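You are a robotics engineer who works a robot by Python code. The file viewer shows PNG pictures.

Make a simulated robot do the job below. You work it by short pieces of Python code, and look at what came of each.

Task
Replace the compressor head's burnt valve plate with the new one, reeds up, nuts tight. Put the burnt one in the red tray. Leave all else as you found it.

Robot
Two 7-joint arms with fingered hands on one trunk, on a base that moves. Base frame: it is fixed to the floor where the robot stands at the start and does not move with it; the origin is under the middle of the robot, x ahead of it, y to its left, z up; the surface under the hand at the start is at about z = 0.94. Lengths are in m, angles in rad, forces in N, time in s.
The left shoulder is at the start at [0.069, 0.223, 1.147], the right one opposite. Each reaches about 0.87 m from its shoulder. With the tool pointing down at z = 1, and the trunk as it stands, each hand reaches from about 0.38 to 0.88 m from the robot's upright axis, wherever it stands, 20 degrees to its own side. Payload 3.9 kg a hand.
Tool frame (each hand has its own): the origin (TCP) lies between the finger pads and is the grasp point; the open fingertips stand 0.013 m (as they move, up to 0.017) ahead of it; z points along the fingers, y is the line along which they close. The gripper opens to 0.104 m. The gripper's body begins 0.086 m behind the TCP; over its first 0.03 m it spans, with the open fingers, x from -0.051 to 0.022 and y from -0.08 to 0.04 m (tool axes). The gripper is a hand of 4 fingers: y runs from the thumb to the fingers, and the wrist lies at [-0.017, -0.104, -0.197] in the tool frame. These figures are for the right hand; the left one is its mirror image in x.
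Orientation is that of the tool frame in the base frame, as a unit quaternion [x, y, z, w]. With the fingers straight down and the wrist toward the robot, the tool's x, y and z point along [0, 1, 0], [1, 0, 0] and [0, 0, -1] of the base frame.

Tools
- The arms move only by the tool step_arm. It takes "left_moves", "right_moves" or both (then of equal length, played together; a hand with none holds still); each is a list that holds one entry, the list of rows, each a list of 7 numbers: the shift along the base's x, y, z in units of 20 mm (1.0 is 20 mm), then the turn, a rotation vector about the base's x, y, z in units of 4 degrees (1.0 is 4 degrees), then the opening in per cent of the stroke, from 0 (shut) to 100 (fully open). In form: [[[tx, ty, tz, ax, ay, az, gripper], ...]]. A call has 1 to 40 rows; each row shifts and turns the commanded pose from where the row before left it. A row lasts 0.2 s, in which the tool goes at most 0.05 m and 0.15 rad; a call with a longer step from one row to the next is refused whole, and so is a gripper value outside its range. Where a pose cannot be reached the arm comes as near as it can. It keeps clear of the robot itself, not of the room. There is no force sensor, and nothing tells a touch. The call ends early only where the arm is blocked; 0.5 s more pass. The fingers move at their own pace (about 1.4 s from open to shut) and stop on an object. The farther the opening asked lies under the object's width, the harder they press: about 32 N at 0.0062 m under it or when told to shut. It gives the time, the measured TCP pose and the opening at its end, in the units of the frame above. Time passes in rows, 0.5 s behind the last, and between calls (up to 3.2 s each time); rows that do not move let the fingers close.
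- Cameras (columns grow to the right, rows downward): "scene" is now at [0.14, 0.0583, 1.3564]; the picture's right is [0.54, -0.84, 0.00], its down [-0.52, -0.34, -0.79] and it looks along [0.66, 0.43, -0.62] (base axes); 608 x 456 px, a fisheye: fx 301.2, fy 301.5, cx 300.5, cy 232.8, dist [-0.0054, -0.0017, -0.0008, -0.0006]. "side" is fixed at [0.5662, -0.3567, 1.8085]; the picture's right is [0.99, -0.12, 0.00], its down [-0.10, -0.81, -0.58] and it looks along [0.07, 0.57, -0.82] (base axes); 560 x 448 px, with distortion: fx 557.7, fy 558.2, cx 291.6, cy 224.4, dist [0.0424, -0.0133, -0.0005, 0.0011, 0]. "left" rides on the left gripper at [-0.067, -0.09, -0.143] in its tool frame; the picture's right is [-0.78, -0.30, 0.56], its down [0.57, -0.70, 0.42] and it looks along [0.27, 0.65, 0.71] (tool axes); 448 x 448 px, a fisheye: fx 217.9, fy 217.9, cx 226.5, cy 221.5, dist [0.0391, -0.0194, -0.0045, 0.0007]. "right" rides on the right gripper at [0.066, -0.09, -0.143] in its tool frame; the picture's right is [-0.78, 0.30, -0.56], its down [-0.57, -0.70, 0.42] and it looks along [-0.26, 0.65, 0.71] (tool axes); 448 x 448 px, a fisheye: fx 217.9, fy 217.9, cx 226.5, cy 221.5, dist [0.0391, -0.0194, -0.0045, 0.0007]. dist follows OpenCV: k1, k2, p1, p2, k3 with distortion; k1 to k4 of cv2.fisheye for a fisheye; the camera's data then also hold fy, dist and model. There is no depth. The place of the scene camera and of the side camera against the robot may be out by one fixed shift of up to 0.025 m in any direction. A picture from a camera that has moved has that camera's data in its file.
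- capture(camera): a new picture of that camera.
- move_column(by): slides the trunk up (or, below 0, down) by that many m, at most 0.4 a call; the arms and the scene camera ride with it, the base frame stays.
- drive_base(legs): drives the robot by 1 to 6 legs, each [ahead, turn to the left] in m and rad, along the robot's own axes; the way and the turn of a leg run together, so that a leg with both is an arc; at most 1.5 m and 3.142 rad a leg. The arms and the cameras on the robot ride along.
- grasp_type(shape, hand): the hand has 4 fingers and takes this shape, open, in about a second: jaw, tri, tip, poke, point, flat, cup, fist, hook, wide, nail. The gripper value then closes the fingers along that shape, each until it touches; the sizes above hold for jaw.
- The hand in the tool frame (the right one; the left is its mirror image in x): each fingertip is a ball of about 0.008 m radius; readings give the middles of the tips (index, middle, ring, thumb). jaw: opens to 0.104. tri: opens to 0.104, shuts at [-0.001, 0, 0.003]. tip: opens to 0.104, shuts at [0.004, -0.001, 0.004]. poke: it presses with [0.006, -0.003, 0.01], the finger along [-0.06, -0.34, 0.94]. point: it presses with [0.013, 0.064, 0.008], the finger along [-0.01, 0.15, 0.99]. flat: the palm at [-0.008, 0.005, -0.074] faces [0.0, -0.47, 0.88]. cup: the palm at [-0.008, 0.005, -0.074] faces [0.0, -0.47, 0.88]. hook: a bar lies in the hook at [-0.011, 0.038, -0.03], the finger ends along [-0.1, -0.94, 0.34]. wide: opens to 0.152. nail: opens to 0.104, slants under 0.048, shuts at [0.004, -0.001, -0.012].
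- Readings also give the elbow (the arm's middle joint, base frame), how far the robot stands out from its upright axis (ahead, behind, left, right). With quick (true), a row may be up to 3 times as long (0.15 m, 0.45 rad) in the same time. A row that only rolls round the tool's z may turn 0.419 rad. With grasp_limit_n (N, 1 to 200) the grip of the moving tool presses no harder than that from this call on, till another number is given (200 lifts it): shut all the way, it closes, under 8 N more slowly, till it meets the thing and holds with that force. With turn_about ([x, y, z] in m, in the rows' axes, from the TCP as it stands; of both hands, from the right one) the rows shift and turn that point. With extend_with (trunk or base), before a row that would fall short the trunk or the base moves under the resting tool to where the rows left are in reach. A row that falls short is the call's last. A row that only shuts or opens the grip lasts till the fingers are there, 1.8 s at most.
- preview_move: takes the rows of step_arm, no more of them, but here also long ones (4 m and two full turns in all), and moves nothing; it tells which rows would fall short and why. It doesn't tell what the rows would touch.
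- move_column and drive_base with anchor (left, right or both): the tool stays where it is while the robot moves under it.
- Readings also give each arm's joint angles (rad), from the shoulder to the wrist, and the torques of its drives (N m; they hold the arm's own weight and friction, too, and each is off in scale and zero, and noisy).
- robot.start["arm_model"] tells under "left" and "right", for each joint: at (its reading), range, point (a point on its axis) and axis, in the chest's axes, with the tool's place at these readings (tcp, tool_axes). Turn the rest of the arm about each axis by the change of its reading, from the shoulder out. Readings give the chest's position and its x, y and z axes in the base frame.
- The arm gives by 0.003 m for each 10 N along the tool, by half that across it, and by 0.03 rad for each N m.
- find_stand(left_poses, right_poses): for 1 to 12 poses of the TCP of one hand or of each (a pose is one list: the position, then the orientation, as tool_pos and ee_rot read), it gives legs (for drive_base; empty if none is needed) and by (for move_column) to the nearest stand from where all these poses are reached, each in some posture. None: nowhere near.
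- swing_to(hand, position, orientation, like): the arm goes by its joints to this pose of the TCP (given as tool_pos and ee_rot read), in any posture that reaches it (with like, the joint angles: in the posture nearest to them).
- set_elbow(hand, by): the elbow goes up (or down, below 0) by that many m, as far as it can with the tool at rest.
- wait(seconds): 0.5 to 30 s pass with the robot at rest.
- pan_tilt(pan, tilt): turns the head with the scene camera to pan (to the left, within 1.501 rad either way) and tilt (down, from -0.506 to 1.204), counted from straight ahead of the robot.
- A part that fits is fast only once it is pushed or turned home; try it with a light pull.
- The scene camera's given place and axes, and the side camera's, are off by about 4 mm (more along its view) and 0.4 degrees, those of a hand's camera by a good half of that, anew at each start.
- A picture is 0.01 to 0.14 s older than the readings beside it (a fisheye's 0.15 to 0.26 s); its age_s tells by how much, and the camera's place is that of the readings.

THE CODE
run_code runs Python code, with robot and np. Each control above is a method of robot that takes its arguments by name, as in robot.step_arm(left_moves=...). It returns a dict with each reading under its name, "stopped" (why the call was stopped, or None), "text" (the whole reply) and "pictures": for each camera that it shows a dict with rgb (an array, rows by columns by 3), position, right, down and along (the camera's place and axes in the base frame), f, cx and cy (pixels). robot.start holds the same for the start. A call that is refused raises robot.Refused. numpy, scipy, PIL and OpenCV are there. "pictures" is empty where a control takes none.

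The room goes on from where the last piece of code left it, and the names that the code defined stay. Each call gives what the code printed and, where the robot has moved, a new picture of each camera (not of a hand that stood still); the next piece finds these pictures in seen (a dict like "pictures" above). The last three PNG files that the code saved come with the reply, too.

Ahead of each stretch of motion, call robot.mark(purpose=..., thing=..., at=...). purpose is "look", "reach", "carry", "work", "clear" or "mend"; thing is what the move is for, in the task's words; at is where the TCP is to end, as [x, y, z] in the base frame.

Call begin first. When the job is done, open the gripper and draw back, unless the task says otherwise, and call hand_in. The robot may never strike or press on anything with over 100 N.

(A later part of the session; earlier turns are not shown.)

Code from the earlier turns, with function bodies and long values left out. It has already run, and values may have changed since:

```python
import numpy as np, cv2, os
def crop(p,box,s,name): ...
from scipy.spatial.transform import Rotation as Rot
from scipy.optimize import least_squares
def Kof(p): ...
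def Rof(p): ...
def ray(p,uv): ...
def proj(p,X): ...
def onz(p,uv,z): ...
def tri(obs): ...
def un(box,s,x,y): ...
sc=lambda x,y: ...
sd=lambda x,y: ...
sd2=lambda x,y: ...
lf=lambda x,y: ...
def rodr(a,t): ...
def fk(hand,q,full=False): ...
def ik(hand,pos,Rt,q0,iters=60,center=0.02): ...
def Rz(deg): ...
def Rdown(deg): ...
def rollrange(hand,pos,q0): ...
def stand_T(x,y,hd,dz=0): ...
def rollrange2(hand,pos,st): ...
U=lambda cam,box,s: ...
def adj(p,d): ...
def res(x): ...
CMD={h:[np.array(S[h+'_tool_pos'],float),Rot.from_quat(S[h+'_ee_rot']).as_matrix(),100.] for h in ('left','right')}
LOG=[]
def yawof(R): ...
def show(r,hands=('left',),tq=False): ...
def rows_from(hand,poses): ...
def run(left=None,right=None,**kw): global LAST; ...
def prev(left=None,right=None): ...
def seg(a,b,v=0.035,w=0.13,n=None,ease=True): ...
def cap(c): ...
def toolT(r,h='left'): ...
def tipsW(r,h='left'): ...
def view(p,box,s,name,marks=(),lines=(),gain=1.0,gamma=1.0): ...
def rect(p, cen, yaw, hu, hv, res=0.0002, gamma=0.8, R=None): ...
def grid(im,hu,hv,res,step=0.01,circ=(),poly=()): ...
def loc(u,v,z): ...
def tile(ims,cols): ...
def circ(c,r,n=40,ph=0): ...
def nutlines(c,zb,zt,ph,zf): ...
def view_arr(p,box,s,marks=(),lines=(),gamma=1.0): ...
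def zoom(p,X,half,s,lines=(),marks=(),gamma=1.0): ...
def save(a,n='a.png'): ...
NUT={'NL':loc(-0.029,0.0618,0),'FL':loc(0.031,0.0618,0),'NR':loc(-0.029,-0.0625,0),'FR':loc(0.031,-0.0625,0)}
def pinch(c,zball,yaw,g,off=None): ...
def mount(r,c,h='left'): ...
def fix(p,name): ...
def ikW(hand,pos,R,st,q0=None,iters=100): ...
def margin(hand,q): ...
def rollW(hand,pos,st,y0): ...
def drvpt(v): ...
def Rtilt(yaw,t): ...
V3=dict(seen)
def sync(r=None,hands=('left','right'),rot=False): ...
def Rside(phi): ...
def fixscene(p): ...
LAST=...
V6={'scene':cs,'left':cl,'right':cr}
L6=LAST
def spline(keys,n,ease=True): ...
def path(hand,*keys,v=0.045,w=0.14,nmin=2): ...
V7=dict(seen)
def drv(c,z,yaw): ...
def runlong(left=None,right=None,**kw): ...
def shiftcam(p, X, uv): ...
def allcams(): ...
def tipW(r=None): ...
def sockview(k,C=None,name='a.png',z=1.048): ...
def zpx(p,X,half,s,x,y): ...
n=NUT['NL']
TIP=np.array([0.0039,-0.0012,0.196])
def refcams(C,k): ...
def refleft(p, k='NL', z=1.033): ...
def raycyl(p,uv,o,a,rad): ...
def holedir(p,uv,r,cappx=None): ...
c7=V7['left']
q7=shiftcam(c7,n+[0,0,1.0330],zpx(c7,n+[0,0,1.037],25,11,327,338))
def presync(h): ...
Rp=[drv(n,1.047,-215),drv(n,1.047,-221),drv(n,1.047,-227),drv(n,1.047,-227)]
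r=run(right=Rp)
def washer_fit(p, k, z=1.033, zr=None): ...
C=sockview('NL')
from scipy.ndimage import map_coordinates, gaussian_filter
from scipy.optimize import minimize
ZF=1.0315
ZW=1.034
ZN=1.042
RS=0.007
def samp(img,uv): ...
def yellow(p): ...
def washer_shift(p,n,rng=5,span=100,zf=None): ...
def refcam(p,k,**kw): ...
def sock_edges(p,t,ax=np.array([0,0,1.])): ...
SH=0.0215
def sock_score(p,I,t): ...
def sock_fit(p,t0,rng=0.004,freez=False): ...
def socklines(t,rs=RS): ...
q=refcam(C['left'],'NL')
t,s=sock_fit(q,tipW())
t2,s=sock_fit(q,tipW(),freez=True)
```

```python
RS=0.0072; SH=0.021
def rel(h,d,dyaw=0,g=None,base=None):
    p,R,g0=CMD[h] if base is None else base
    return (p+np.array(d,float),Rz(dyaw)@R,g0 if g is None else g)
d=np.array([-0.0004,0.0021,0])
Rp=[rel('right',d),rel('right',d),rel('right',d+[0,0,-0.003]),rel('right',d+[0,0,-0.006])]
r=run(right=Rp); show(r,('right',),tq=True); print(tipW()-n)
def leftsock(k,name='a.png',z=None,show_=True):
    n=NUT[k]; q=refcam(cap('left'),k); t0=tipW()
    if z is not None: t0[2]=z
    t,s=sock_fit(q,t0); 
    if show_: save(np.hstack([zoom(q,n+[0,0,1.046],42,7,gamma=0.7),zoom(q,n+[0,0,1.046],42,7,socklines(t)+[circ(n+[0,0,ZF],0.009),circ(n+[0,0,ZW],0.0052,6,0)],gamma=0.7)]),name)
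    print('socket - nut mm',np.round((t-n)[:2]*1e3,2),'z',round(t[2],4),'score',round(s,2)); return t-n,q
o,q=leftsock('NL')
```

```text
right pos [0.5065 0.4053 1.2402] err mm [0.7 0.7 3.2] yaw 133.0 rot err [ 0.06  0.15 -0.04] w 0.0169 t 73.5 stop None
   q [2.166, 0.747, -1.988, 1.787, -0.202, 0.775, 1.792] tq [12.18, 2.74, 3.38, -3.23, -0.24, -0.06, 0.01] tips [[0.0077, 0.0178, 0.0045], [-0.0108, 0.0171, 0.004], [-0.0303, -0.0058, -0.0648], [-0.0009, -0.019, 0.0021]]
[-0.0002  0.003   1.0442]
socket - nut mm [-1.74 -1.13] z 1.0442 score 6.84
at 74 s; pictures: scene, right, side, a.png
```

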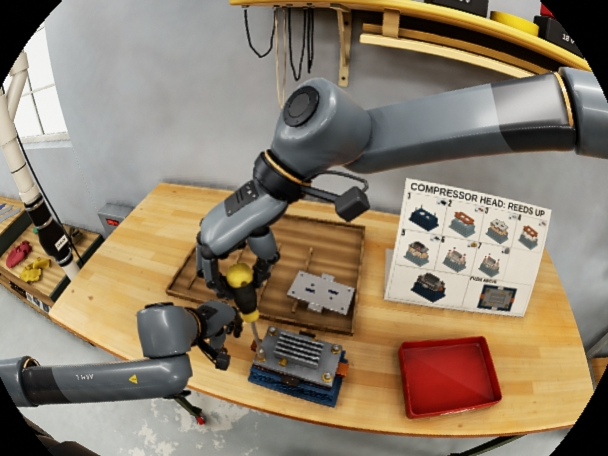

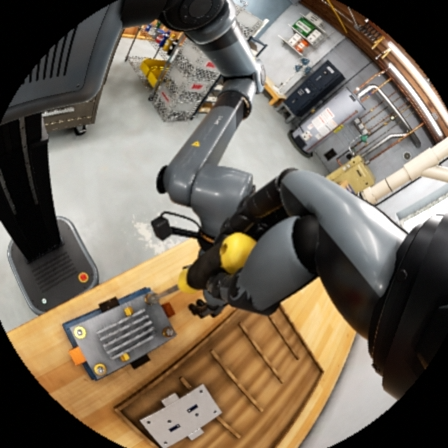

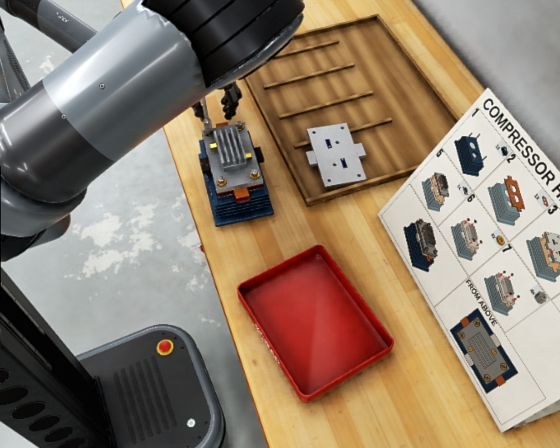

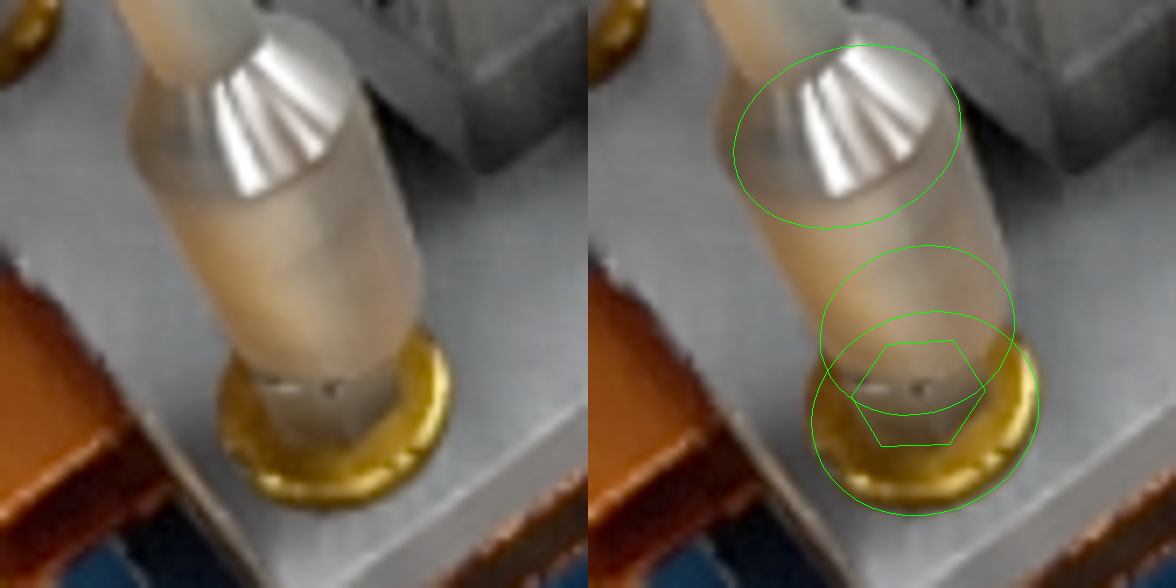

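```python
C=allcams(); q=refcam(C['left'],'NL')
def fitpts(p,X,half,s,left,right,shoulder,bottom,z,RSf=None):
    pts=[np.array([zpx(p,X,half,s,*a) for a in L]) for L in (left,right,shoulder,bottom)]
    def res(x):
        t=np.array([n[0]+x[0]*1e-3,n[1]+x[1]*1e-3,z]); rs=x[2]*1e-3; out=[]
        for uv in np.vstack(pts[:2]):
            d=ray(p,uv); m=np.cross(d,[0,0,1]); m/=np.linalg.norm(m); out.append((abs((t-p['position'])@m)-rs)*1e3)
        for uv in pts[2]: out.append((np.linalg.norm((onz(p,uv,z+x[3]*1e-3)-t)[:2])-rs)*1e3)
        for uv in pts[3]: out.append((np.linalg.norm((onz(p,uv,z)-t)[:2])-rs)*1e3)
        return out
    return least_squares(res,[0,0,7.2,21]).x
for z in (1.042,1.044,1.046,1.048):
    print(z,fitpts(q,n+[0,0,1.046],42,7,[(132,150),(180,250),(232,348)],[(358,70),(392,170),(422,275)],[(180,196),(250,198),(322,160)],[(275,376),(335,380),(395,345)],z))
sdv=C['side']
save(np.hstack([zoom(sdv,n+[0,0,1.048],18,16,gamma=0.8),zoom(fix(V3['side'],'side'),n+[0,0,1.048],18,16,gamma=0.8)]),'a.png')
save(zoom(sdv,n+[0,0,1.048],18,24,socklines(n+[0,0,1.046])+[circ(n+[0,0,ZW],0.009)],gamma=0.8),'b.png')
```

```text
1.042 [ 3.0335 -2.1089  7.6458 21.0054]
1.044 [ 1.5834 -1.7989  7.4802 20.5502]
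1.046 [ 0.1333 -1.4889  7.3145 20.0951]
1.048 [-1.3168 -1.1789  7.1488 19.6399]
at 74 s; pictures: a.png, b.png
```

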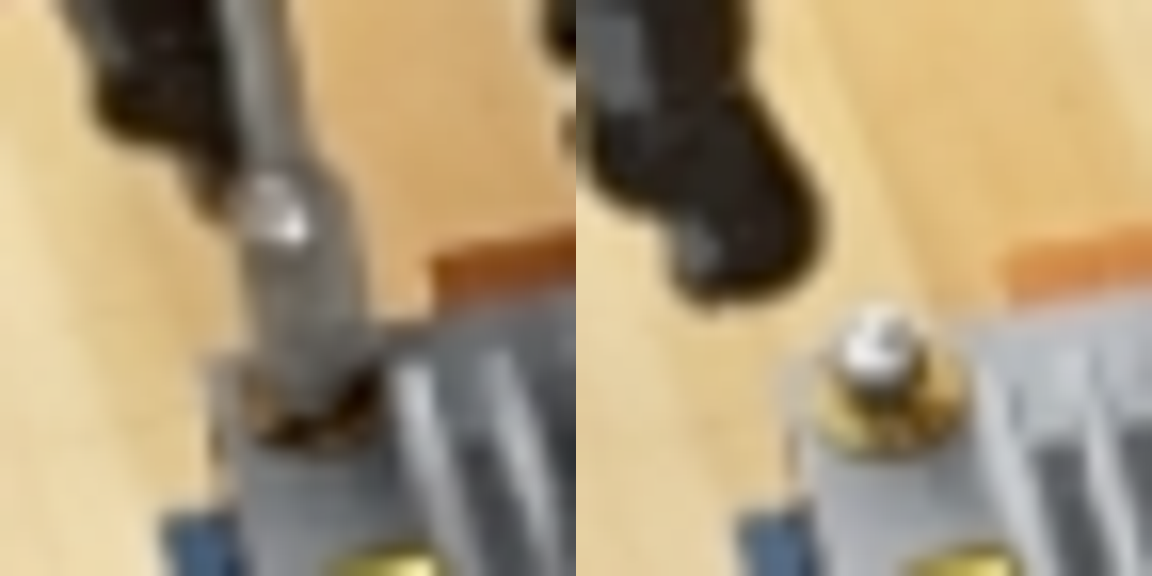

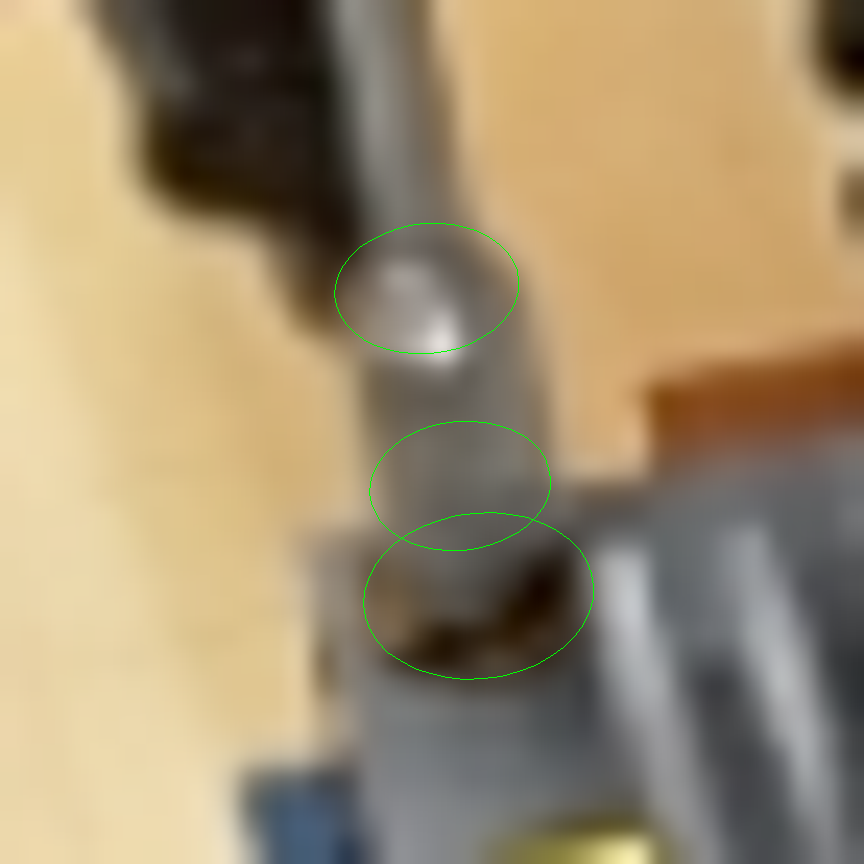

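```python
RS=0.0074; SH=0.0204
def sock_fit(p,t0,rng=0.005):
    a=p['rgb'].astype(float)**0.7*5.3; m=a.mean(2,keepdims=True); I=m+(a-m)*3
    def score(t):
        U,N,Wt=sock_edges(p,t); D=samp(I,U+0.9*N)-samp(I,U-0.9*N); g=np.linalg.norm(D,axis=1)
        sh=-D[28:45].mean(1)      # cone is brighter than the wall below it
        return np.sqrt(g[:14]+4).mean()+np.sqrt(g[14:28]+4).mean()+np.sqrt(np.clip(sh,0,None)+4).mean()*1.2+0.4*np.sqrt(g[45:]+4).mean()
    g=[(-score(t0+[i,j,0]),i,j) for i in np.arange(-rng,rng+1e-6,0.0004) for j in np.arange(-rng,rng+1e-6,0.0004)]
    b=min(g); x0=np.array([b[1],b[2]])*1e3
    o=minimize(lambda x:-score(t0+np.array([x[0],x[1],0])*1e-3),x0,method='Nelder-Mead',options=dict(initial_simplex=x0+np.r_[np.zeros((1,2)),0.3*np.eye(2)],xatol=.02,fatol=1e-3))
    return t0+np.array([*o.x,0])*1e-3,-o.fun
TIP[2]=0.1954
print(sock_fit(q,tipW())[0]-n)
Rp=[rel('right',[0,0,0.005]),rel('right',[0,0,0.0085]),rel('right',[0,0,0.0085])]
r=run(right=Rp); show(r,('right',),tq=True); print(tipW()-n)
o,q=leftsock('NL')
```

```text
[ 0.0017 -0.0018  1.0448]
right pos [0.5078 0.4041 1.244 ] err mm [ 2.  -0.5 -1.5] yaw 133.1 rot err [-0.15  0.06  0.07] w 0.0168 t 74.4 stop None
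   q [2.175, 0.749, -1.988, 1.785, -0.202, 0.787, 1.799] tq [16.18, 5.65, 6.93, -5.91, 1.09, -0.2, 0.09] tips [[0.0077, 0.0178, 0.0045], [-0.0108, 0.0171, 0.004], [-0.0303, -0.0058, -0.0648], [-0.0009, -0.019, 0.0021]]
[0.0014 0.0011 1.0486]
socket - nut mm [ 1.65 -2.96] z 1.0486 score 27.17
at 74 s; pictures: scene, right, side, a.png
```

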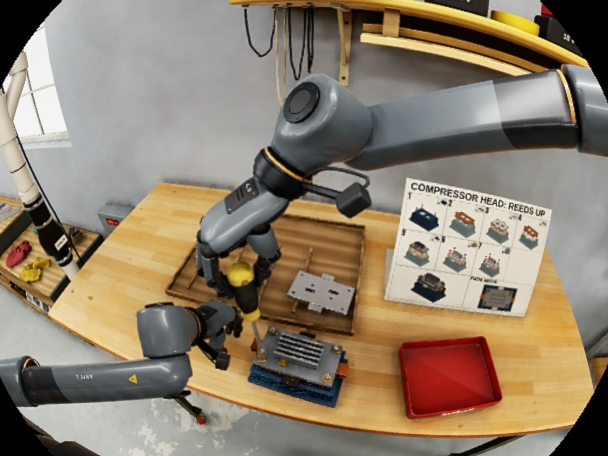

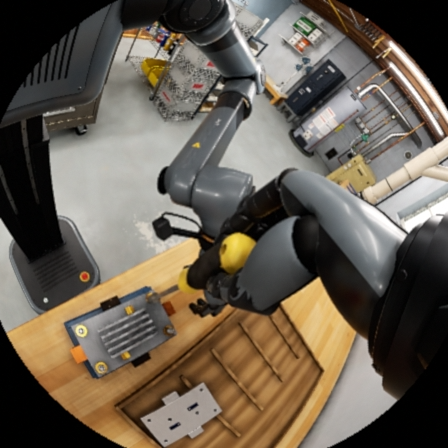

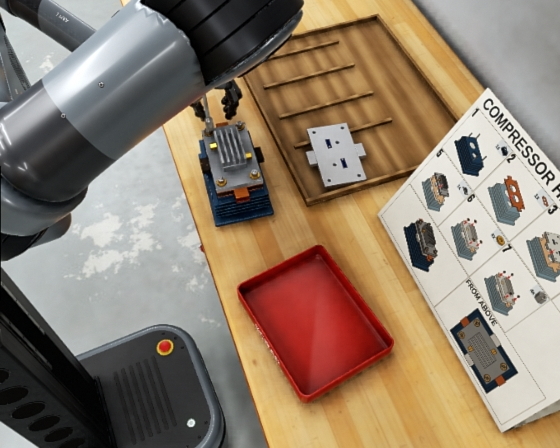

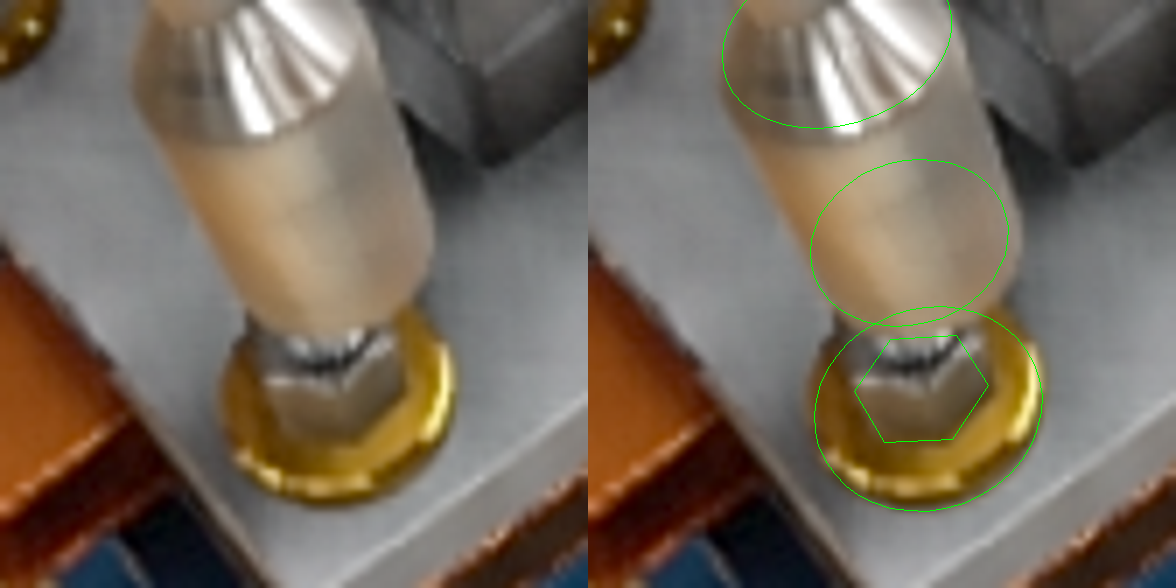

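```python
d=np.array([-0.0016,0.0033,0])
r=run(right=[rel('right',d),rel('right',d)]); show(r,('right',),tq=True); print(tipW()-n)
o,q=leftsock('NL')
sdv=fix(cap('side'),'side')
save(zoom(sdv,n+[0,0,1.048],18,24,socklines(n+[0,0,tipW()[2]])+[circ(n+[0,0,ZW],0.009)],gamma=0.8),'b.png')
```

```text
right pos [0.5044 0.407  1.2441] err mm [ 0.2 -0.9 -1.4] yaw 133.1 rot err [-0.26  0.02  0.07] w 0.0153 t 75.0 stop None
   q [2.176, 0.737, -1.986, 1.777, -0.199, 0.785, 1.805] tq [15.87, 6.0, 7.07, -6.03, 1.14, -0.12, 0.1] tips [[0.0078, 0.0169, 0.0032], [-0.0108, 0.0159, 0.005], [-0.0303, -0.0058, -0.0648], [-0.0036, -0.017, 0.0024]]
[-0.0019  0.0036  1.0487]
socket - nut mm [-6.43  7.05] z 1.0487 score 21.64
at 75 s; pictures: scene, right, side, a.png, b.png
```

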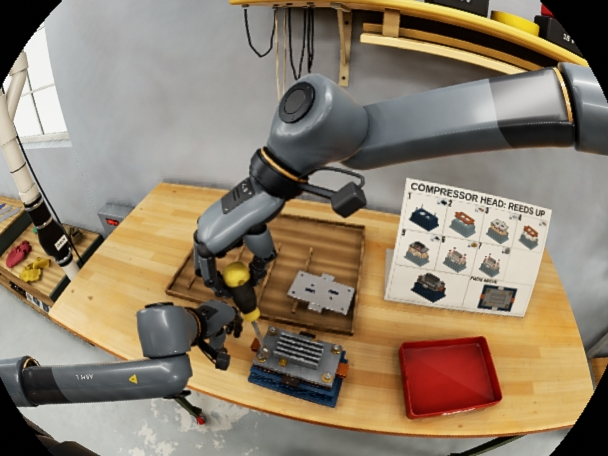

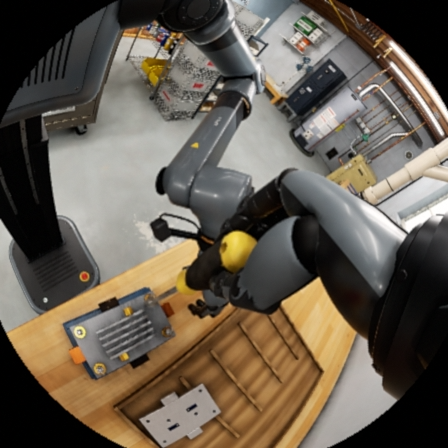

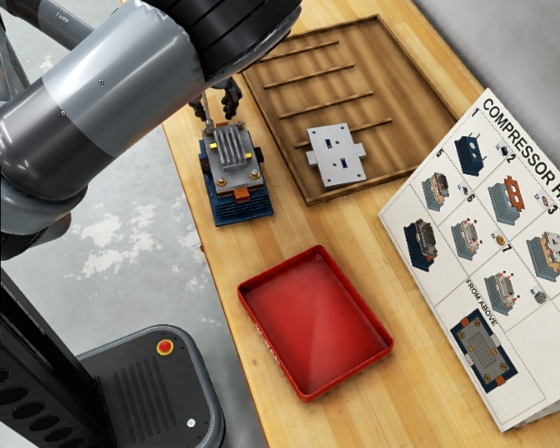

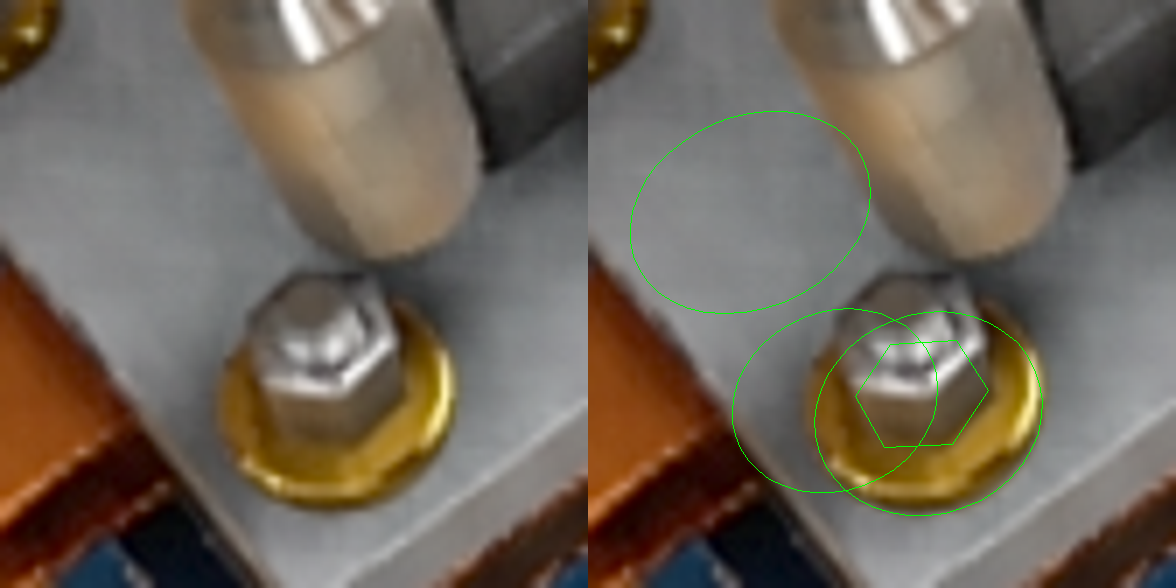

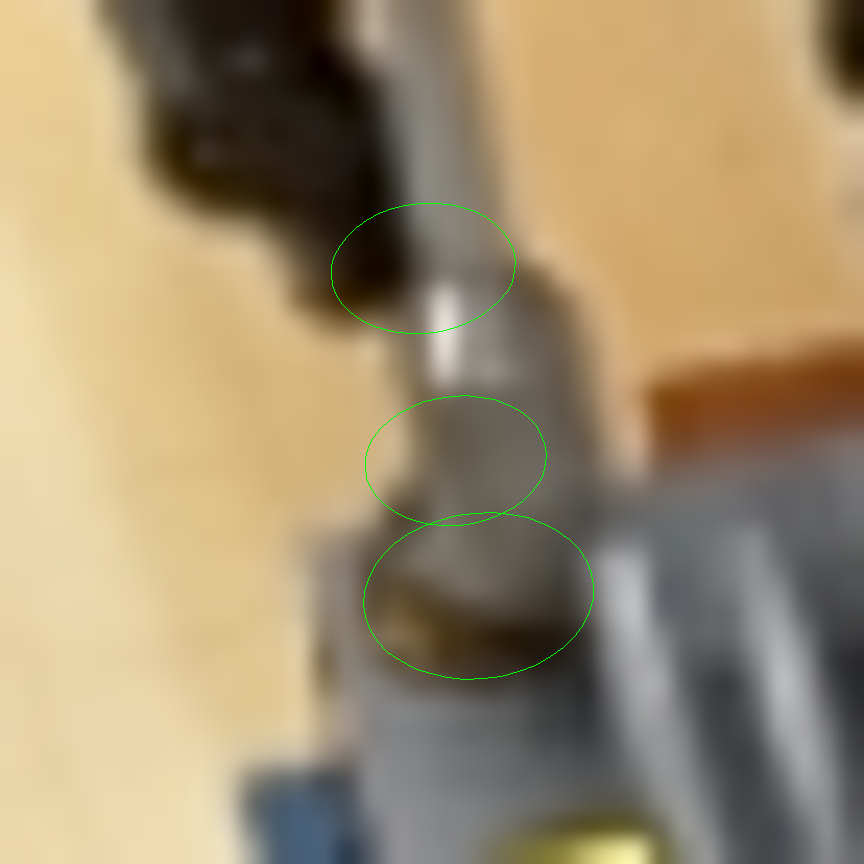

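```python
C2=allcams(); pr,Rr=toolT(LAST,'right')
save(np.hstack([view_arr(V6['right'],(140,195,290,335),4,gamma=0.45),view_arr(C['right'],(140,195,290,335),4,gamma=0.45),view_arr(C2['right'],(140,195,290,335),4,gamma=0.45,marks=[tipsW(LAST,'right')])]),'a.png')
save(np.hstack([view_arr(C['scene'],(180,210,290,370),6,gamma=0.5),view_arr(C2['scene'],(180,210,290,370),6,gamma=0.5,marks=[tipsW(LAST,'right')],lines=[np.array([pr+Rr@[0,0,z] for z in(-0.03,0.196)])])]),'b.png')
save(view_arr(C2['left'],(0,0,448,448),2,gamma=0.6),'c.png')
for r in LOG[-9:]: print(r['clock'],r['right_width'],r['right_fingertips'])
```

```text
55.0 0.022 [[0.0094, 0.0191, 0.0045], [-0.0109, 0.0188, 0.0045], [-0.0303, -0.0058, -0.0648], [-0.0001, -0.0217, 0.0012]]
59.8 0.022 [[0.0094, 0.0191, 0.0045], [-0.0109, 0.0188, 0.0045], [-0.0303, -0.0058, -0.0648], [-0.0001, -0.0217, 0.0012]]
67.9 0.021 [[0.0084, 0.0187, 0.0035], [-0.0113, 0.019, 0.0037], [-0.0303, -0.0058, -0.0648], [0.001, -0.0219, 0.003]]
68.9 0.0214 [[0.0084, 0.0187, 0.0035], [-0.0113, 0.019, 0.0037], [-0.0303, -0.0058, -0.0648], [-0.0011, -0.0216, 0.0022]]
71.4 0.0174 [[0.0077, 0.0178, 0.0045], [-0.0108, 0.0171, 0.004], [-0.0303, -0.0058, -0.0648], [-0.0005, -0.0201, 0.0025]]
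72.4 0.0169 [[0.0077, 0.0178, 0.0045], [-0.0108, 0.0171, 0.004], [-0.0303, -0.0058, -0.0648], [-0.0009, -0.019, 0.0021]]
73.5 0.0169 [[0.0077, 0.0178, 0.0045], [-0.0108, 0.0171, 0.004], [-0.0303, -0.0058, -0.0648], [-0.0009, -0.019, 0.0021]]
74.4 0.0168 [[0.0077, 0.0178, 0.0045], [-0.0108, 0.0171, 0.004], [-0.0303, -0.0058, -0.0648], [-0.0009, -0.019, 0.0021]]
75.0 0.0153 [[0.0078, 0.0169, 0.0032], [-0.0108, 0.0159, 0.005], [-0.0303, -0.0058, -0.0648], [-0.0036, -0.017, 0.0024]]
at 75 s; pictures: a.png, b.png, c.png
```

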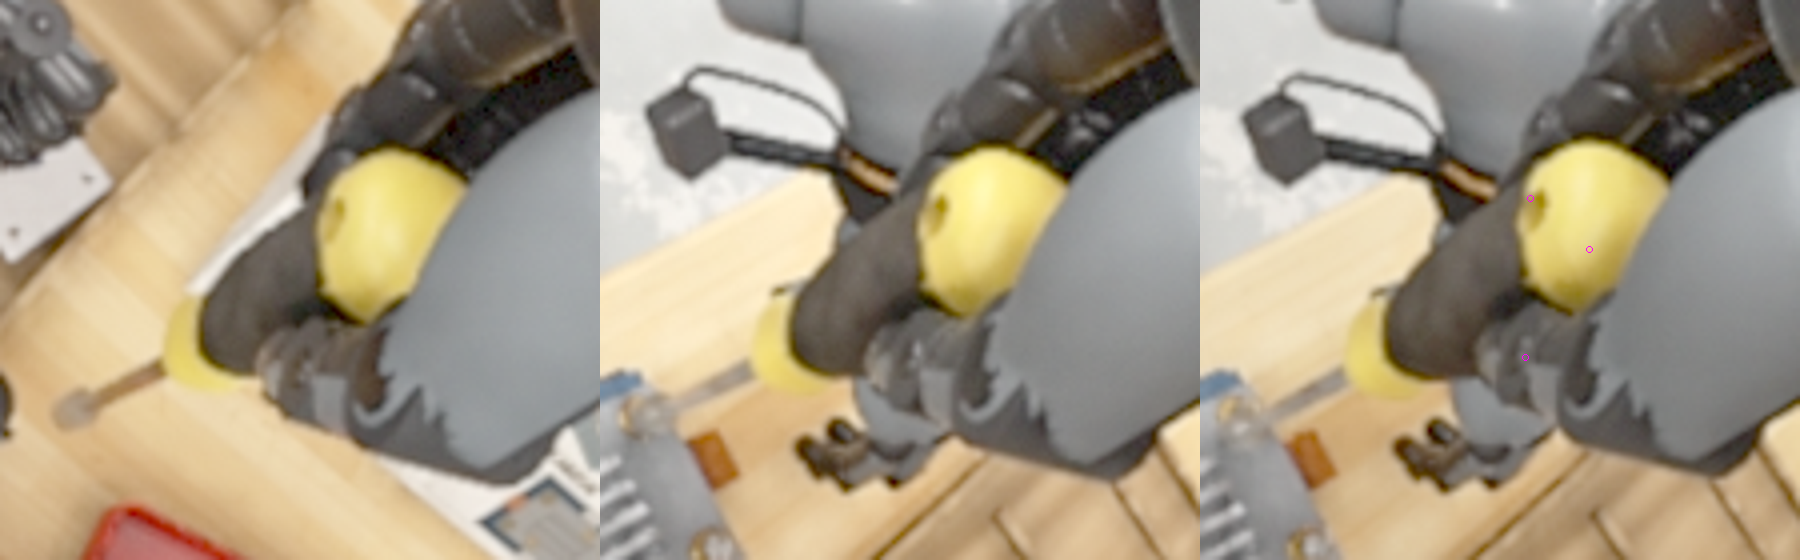

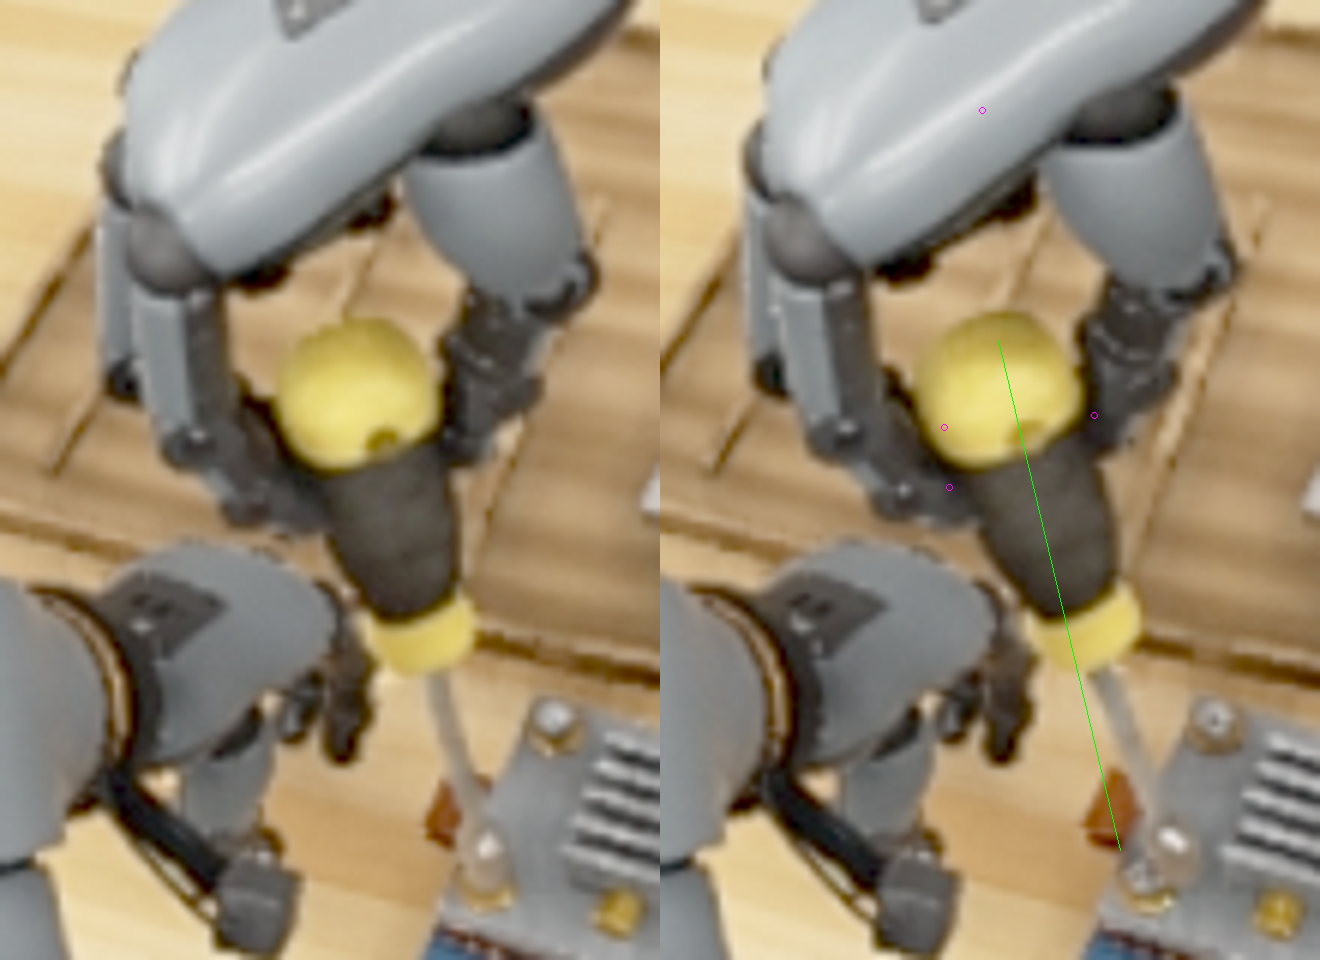

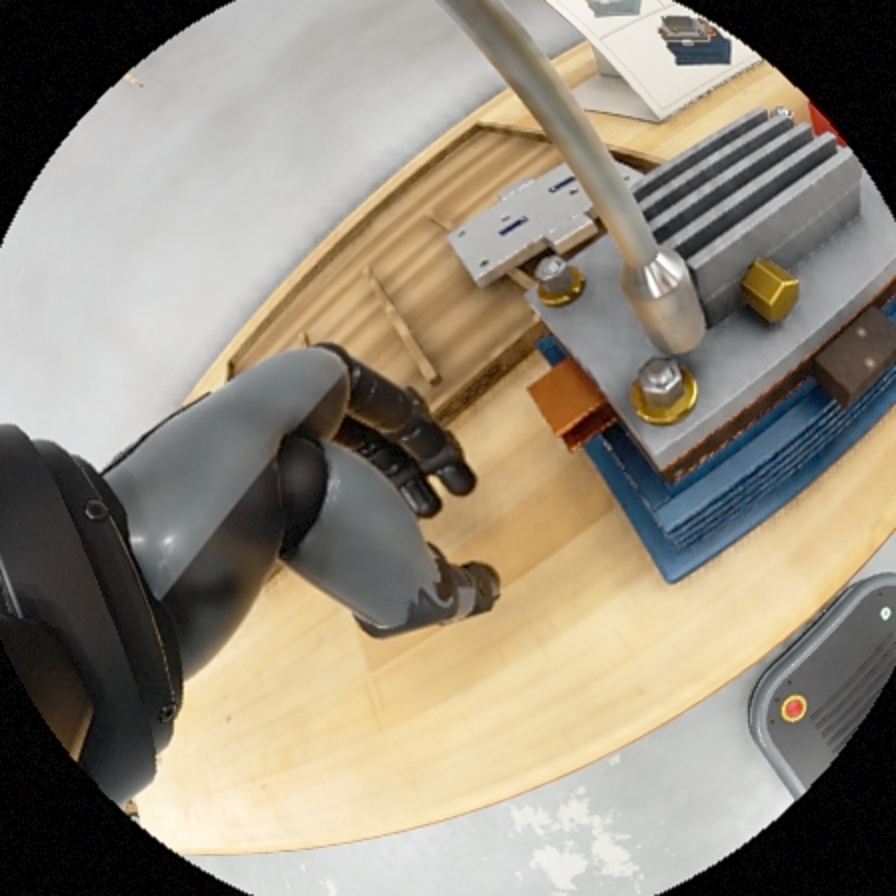

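```python
qa=refcam(V7['left'],'NL'); qb=refcam(C2['left'],'NL')
ims=[]
for z in (1.034,1.042):
    for qq in (qa,qb):
        ims.append(grid(rect(qq,n+[0,0,z],0,0.012,0.012,res=0.00005,gamma=0.7),0.012,0.012,0.00005,step=0,poly=[[(0.0052*np.cos(a),0.0052*np.sin(a)) for a in np.radians(np.arange(0,361,60))]]))
save(tile(ims,2),'a.png')
save(np.hstack([view_arr(V7['left'],(308,168,354,216),14,gamma=0.7),view_arr(C2['left'],(308,168,354,216),14,gamma=0.7)]),'b.png')
```

```text
at 75 s; pictures: a.png, b.png
```

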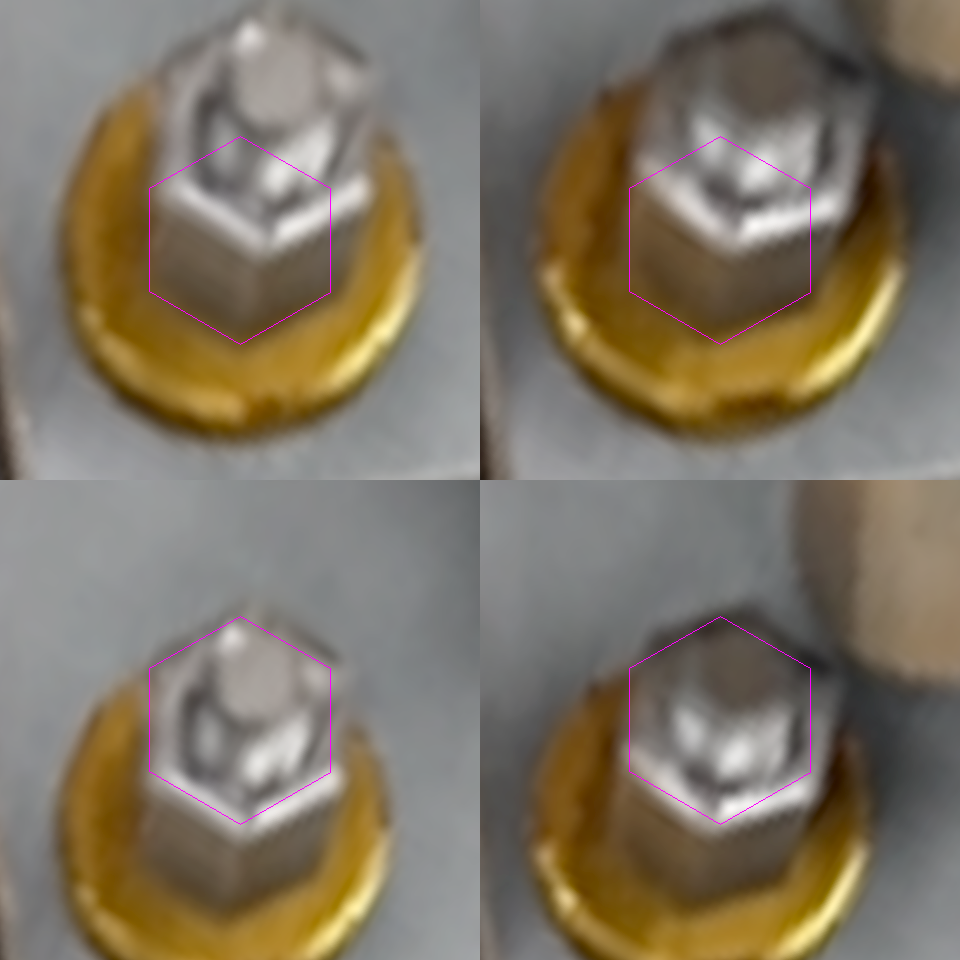

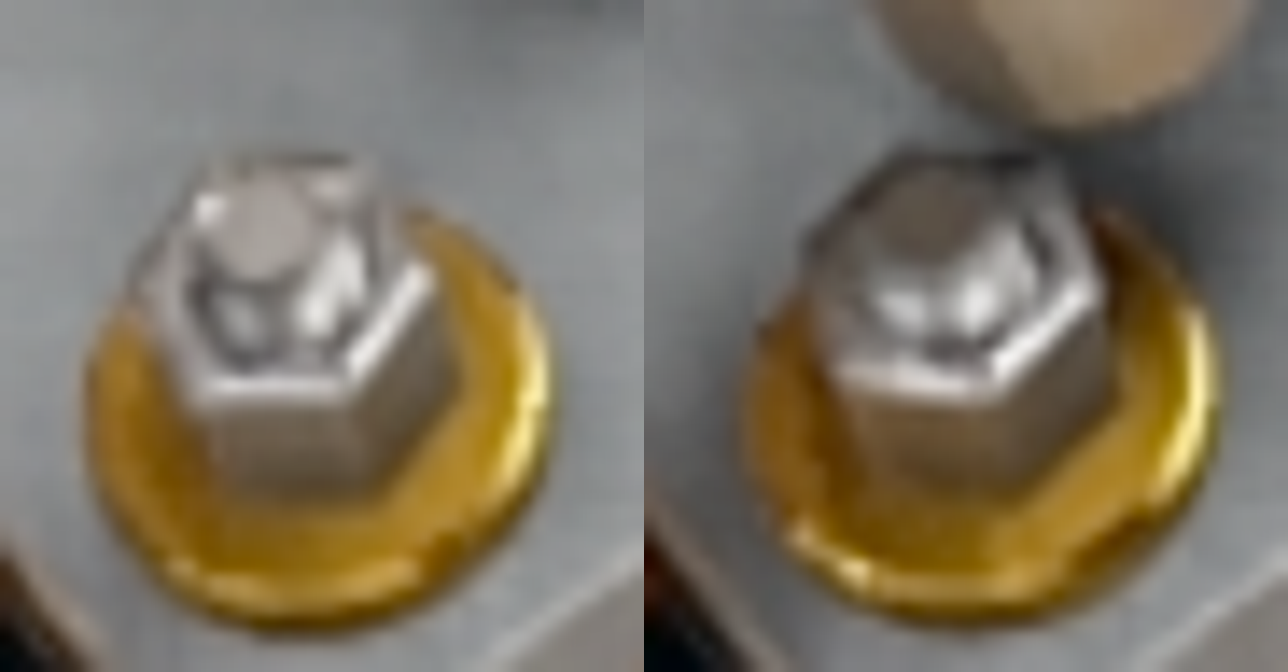

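```python
def ymask(p):
    a=p['rgb'].astype(float); s=a.sum(2)+1
    return np.clip(((a[...,1]-a[...,2])/s-0.13)/0.06,0,1)*np.clip((a[...,1]/(a[...,0]+1)-0.80)/0.05,0,1)
def blob(p,box):
    m=ymask(p)[box[1]:box[3],box[0]:box[2]]; yy,xx=np.mgrid[box[1]:box[3],box[0]:box[2]]
    return np.array([(m*xx).sum()/m.sum(),(m*yy).sum()/m.sum(),m.sum()])
def inhand(p=None):
    p=cap('right') if p is None else p
    return np.round(blob(p,(170,262,204,300)),2),np.round(blob(p,(212,224,262,280)),2)
print(inhand(V6['right']),inhand(C['right']),inhand(C2['right']))
r=robot.wait(seconds=1.5); LAST=r; show(r,('right',),tq=True)
C3=allcams(); print(inhand(C3['right']))
save(np.hstack([view_arr(C2['left'],(290,100,380,220),6,gamma=0.7),view_arr(C3['left'],(290,100,380,220),6,gamma=0.7)]),'a.png')
pr,Rr=toolT(LAST,'right')
save(np.hstack([view_arr(C3['scene'],(200,240,290,370),7,gamma=0.6),view_arr(C3['right'],(140,195,270,325),7,gamma=0.6)]),'b.png')
```

```text
(array([191.07, 289.25,  58.  ]), array([235.19, 249.54, 481.51])) (array([181.79, 277.93,  50.77]), array([235.75, 244.82, 499.87])) (array([179.7 , 282.02,  33.97]), array([235.01, 243.34, 509.95]))
right pos [0.5046 0.4068 1.2441] err mm [ 0.4 -1.1 -1.4] yaw 133.1 rot err [-0.26  0.02  0.07] w 0.0146 t 76.5 stop None
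   q [2.176, 0.738, -1.986, 1.777, -0.199, 0.785, 1.803] tq [15.74, 6.18, 6.88, -5.74, 1.11, -0.15, 0.12] tips [[0.0078, 0.0169, 0.0032], [-0.0108, 0.0159, 0.005], [-0.0303, -0.0058, -0.0648], [-0.0021, -0.0167, 0.002]]
(array([179.15, 283.06,  38.24]), array([234.89, 243.82, 515.86]))
at 77 s; pictures: scene, side, a.png, b.png
```

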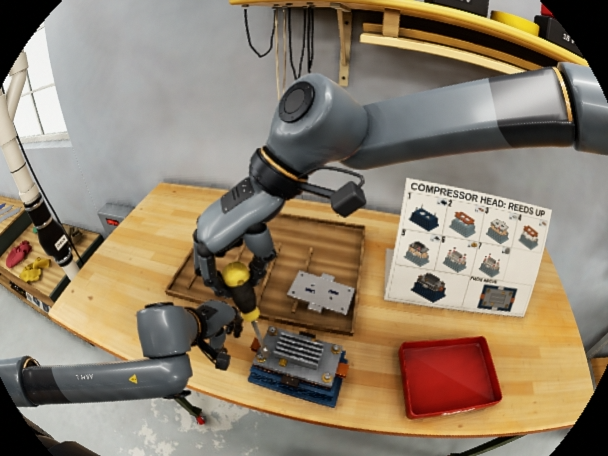

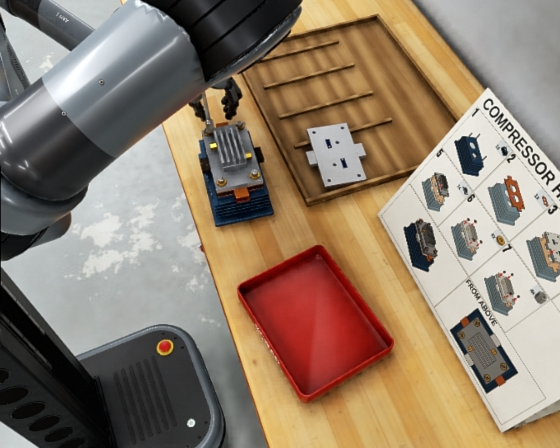

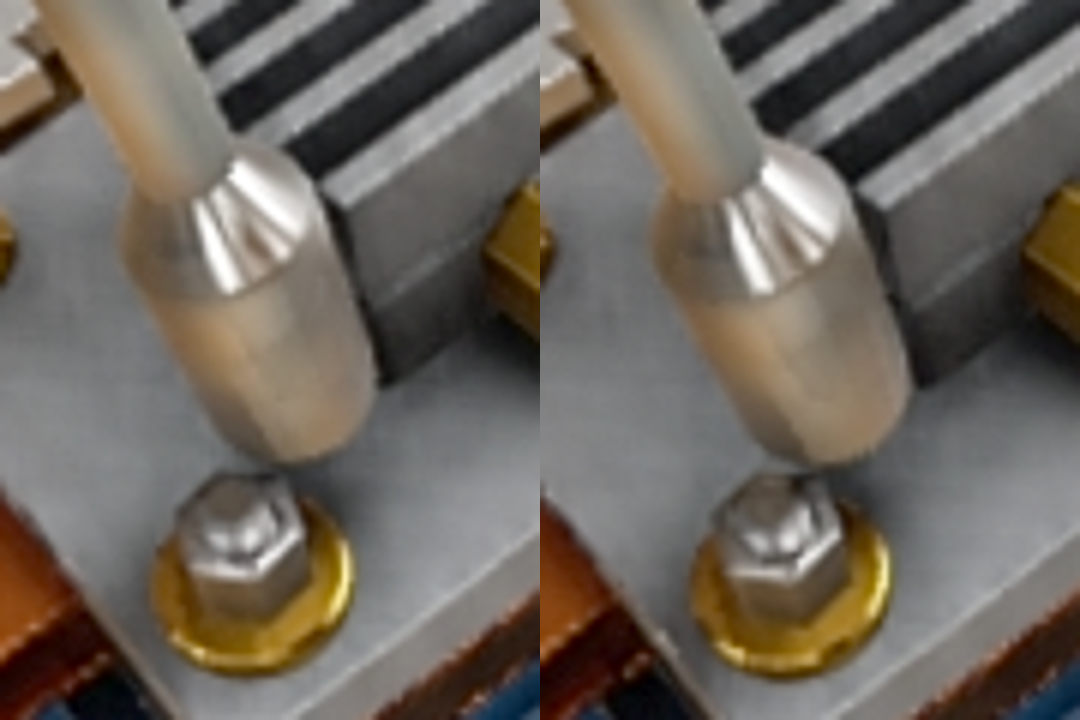

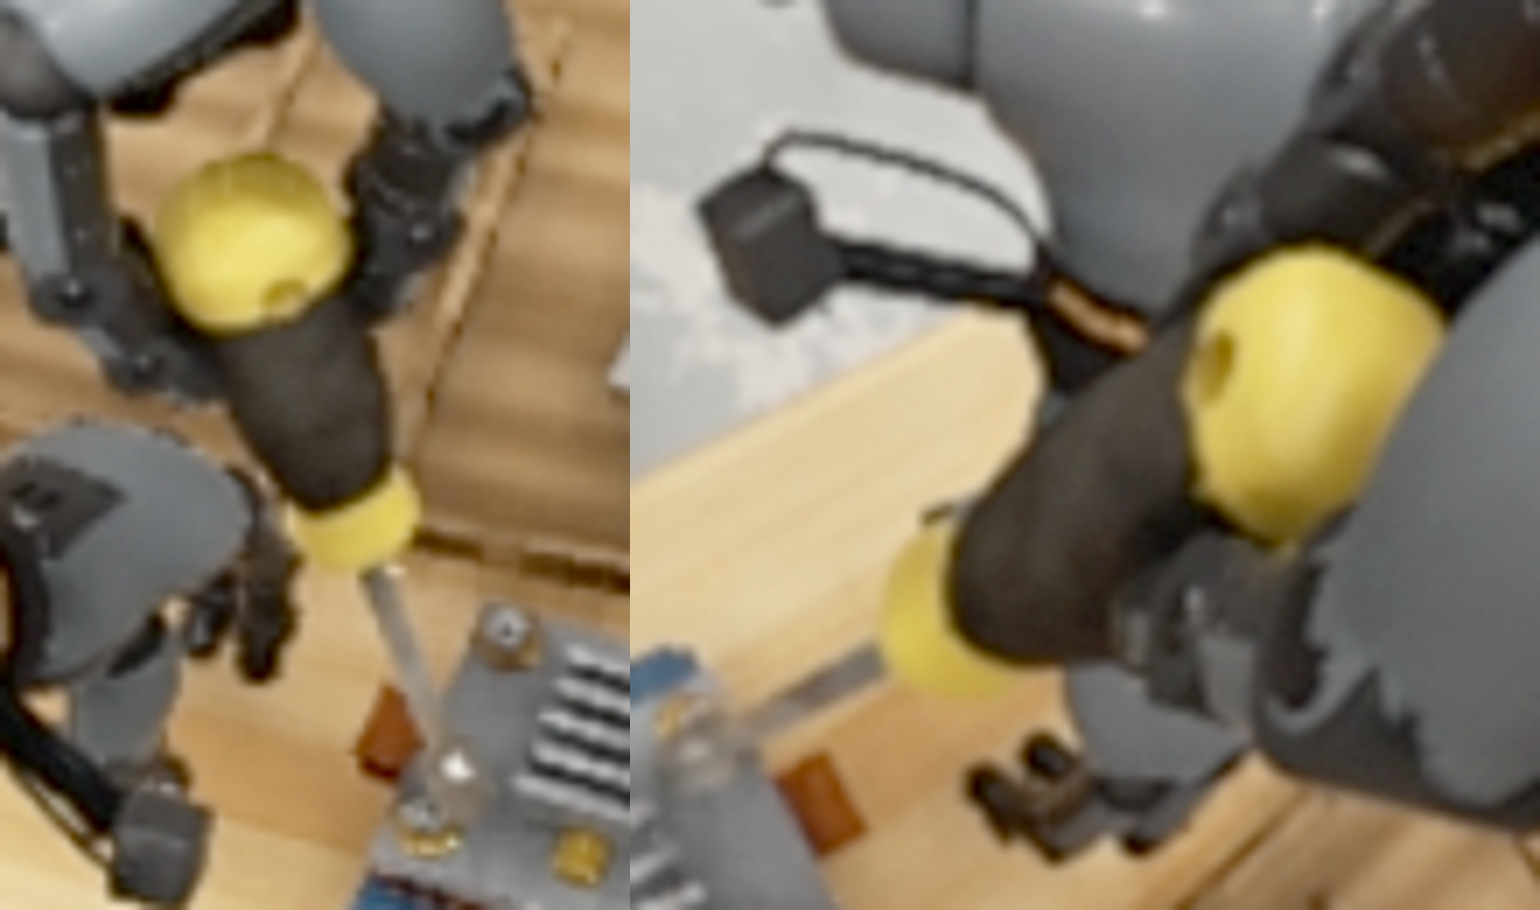

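```python
q=refcam(C3['left'],'NL')
t,s=sock_fit(q,n+[0.006,-0.007,1.049]); print(t-n,s)
Wc=n+[0,0,1.033]
qs=shiftcam(C3['scene'],Wc,un((200,240),7,425,828)); qr=shiftcam(C3['right'],Wc,un((140,195),7,690-630,728))
print('scene ray to socket centre',onz(qs,un((200,240),7,460,778),1.059)-n)
Xc,e=tri([(C3['scene'],un((200,240),7,252,240)),(C3['right'],un((140,195),7,1320-630,392))]); print('cap',Rr.T@(Xc-pr),e)
Xk,e=tri([(C3['scene'],un((200,240),7,352,510)),(C3['right'],un((140,195),7,968-630,608))]); print('collar',Rr.T@(Xk-pr),e)
print('tip',Rr.T@(t-pr))
save(np.hstack([zoom(q,n+[0,0,1.055],50,6,socklines(t),gamma=0.7),zoom(C3['side'],n+[0,0,1.055],20,15,socklines(t)+[circ(n+[0,0,ZW],0.009)],gamma=0.8)]),'a.png')
```

```text
[ 0.0051 -0.0082  1.049 ] 23.719381919796987
scene ray to socket centre [ 0.0071 -0.0091  1.059 ]
cap [ 0.0037  0.0025 -0.0212] [array([-0., -0.]), array([-0.1,  0. ])]
collar [ 0.004  -0.0043  0.0641] [array([-0.4, -0.3]), array([-0.7,  0.2])]
tip [ 0.0068 -0.0143  0.1952]
at 77 s; pictures: a.png
```

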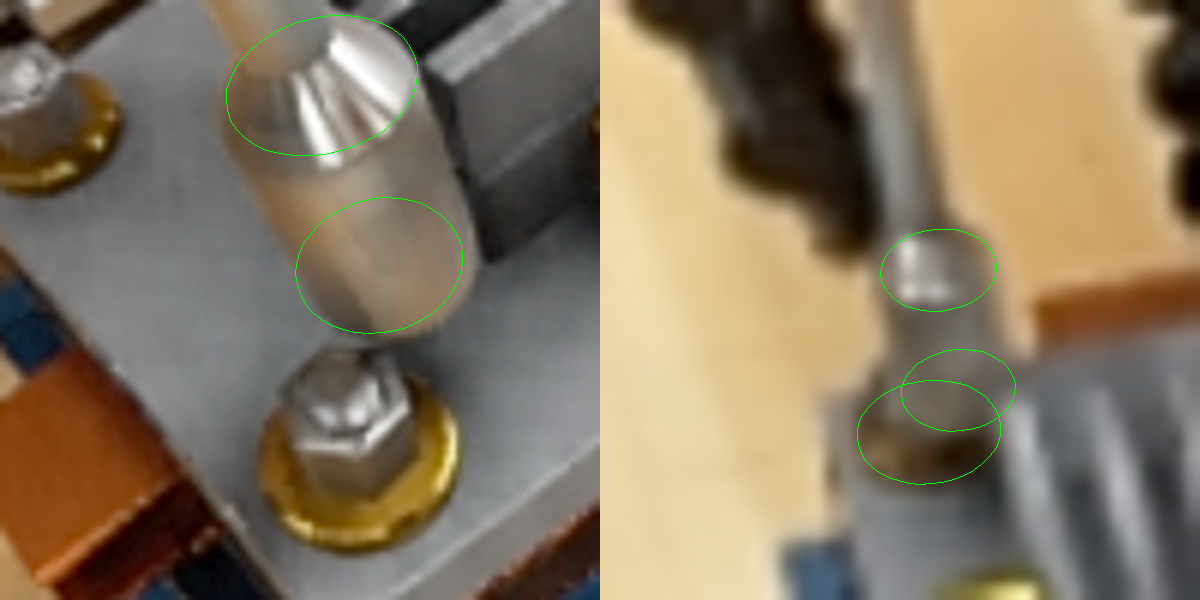

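```python
TIP=np.array([0.0078,-0.0148,0.195]); CAPT=np.array([0.0037,0.0025,-0.0212])
def setaxis():
    global AX,RA
    AX=(TIP-CAPT)/np.linalg.norm(TIP-CAPT); v=np.cross(AX,[0,0,1.]); RA=Rot.from_rotvec(v/np.linalg.norm(v)*np.arcsin(np.linalg.norm(v))).as_matrix()
setaxis()
def drv(c,z,yaw):
    R=Rdown(yaw)@RA; return (np.array([c[0],c[1],z])-R@TIP,R,0)
CMD['right'][0]=toolT(LAST,'right')[0]+[0,0,0.001]
Rp=seg(CMD['right'],drv(n,1.050,-227),n=4)
r=run(right=Rp+[Rp[-1]]); show(r,('right',),tq=True); print(tipW()-n, inhand())
o,q=leftsock('NL')
```

```text
right pos [0.5078 0.401  1.2443] err mm [ 0.1 -0.2 -1.4] yaw 133.0 rot err [-0.26  0.17 -0.02] w 0.0146 t 77.6 stop None
   q [2.107, 0.808, -1.957, 1.822, -0.19, 0.754, 1.74] tq [15.69, 5.2, 7.76, -5.38, 1.23, -0.11, 0.05] tips [[0.0078, 0.0169, 0.0032], [-0.0108, 0.0159, 0.005], [-0.0303, -0.0058, -0.0648], [-0.0021, -0.0167, 0.002]]
[-0.0005 -0.0011  1.0487] (array([179.44, 279.39,  32.96]), array([235.11, 243.68, 513.81]))
socket - nut mm [ 2.95 -1.99] z 1.0487 score 27.94
at 78 s; pictures: scene, right, side, a.png
```

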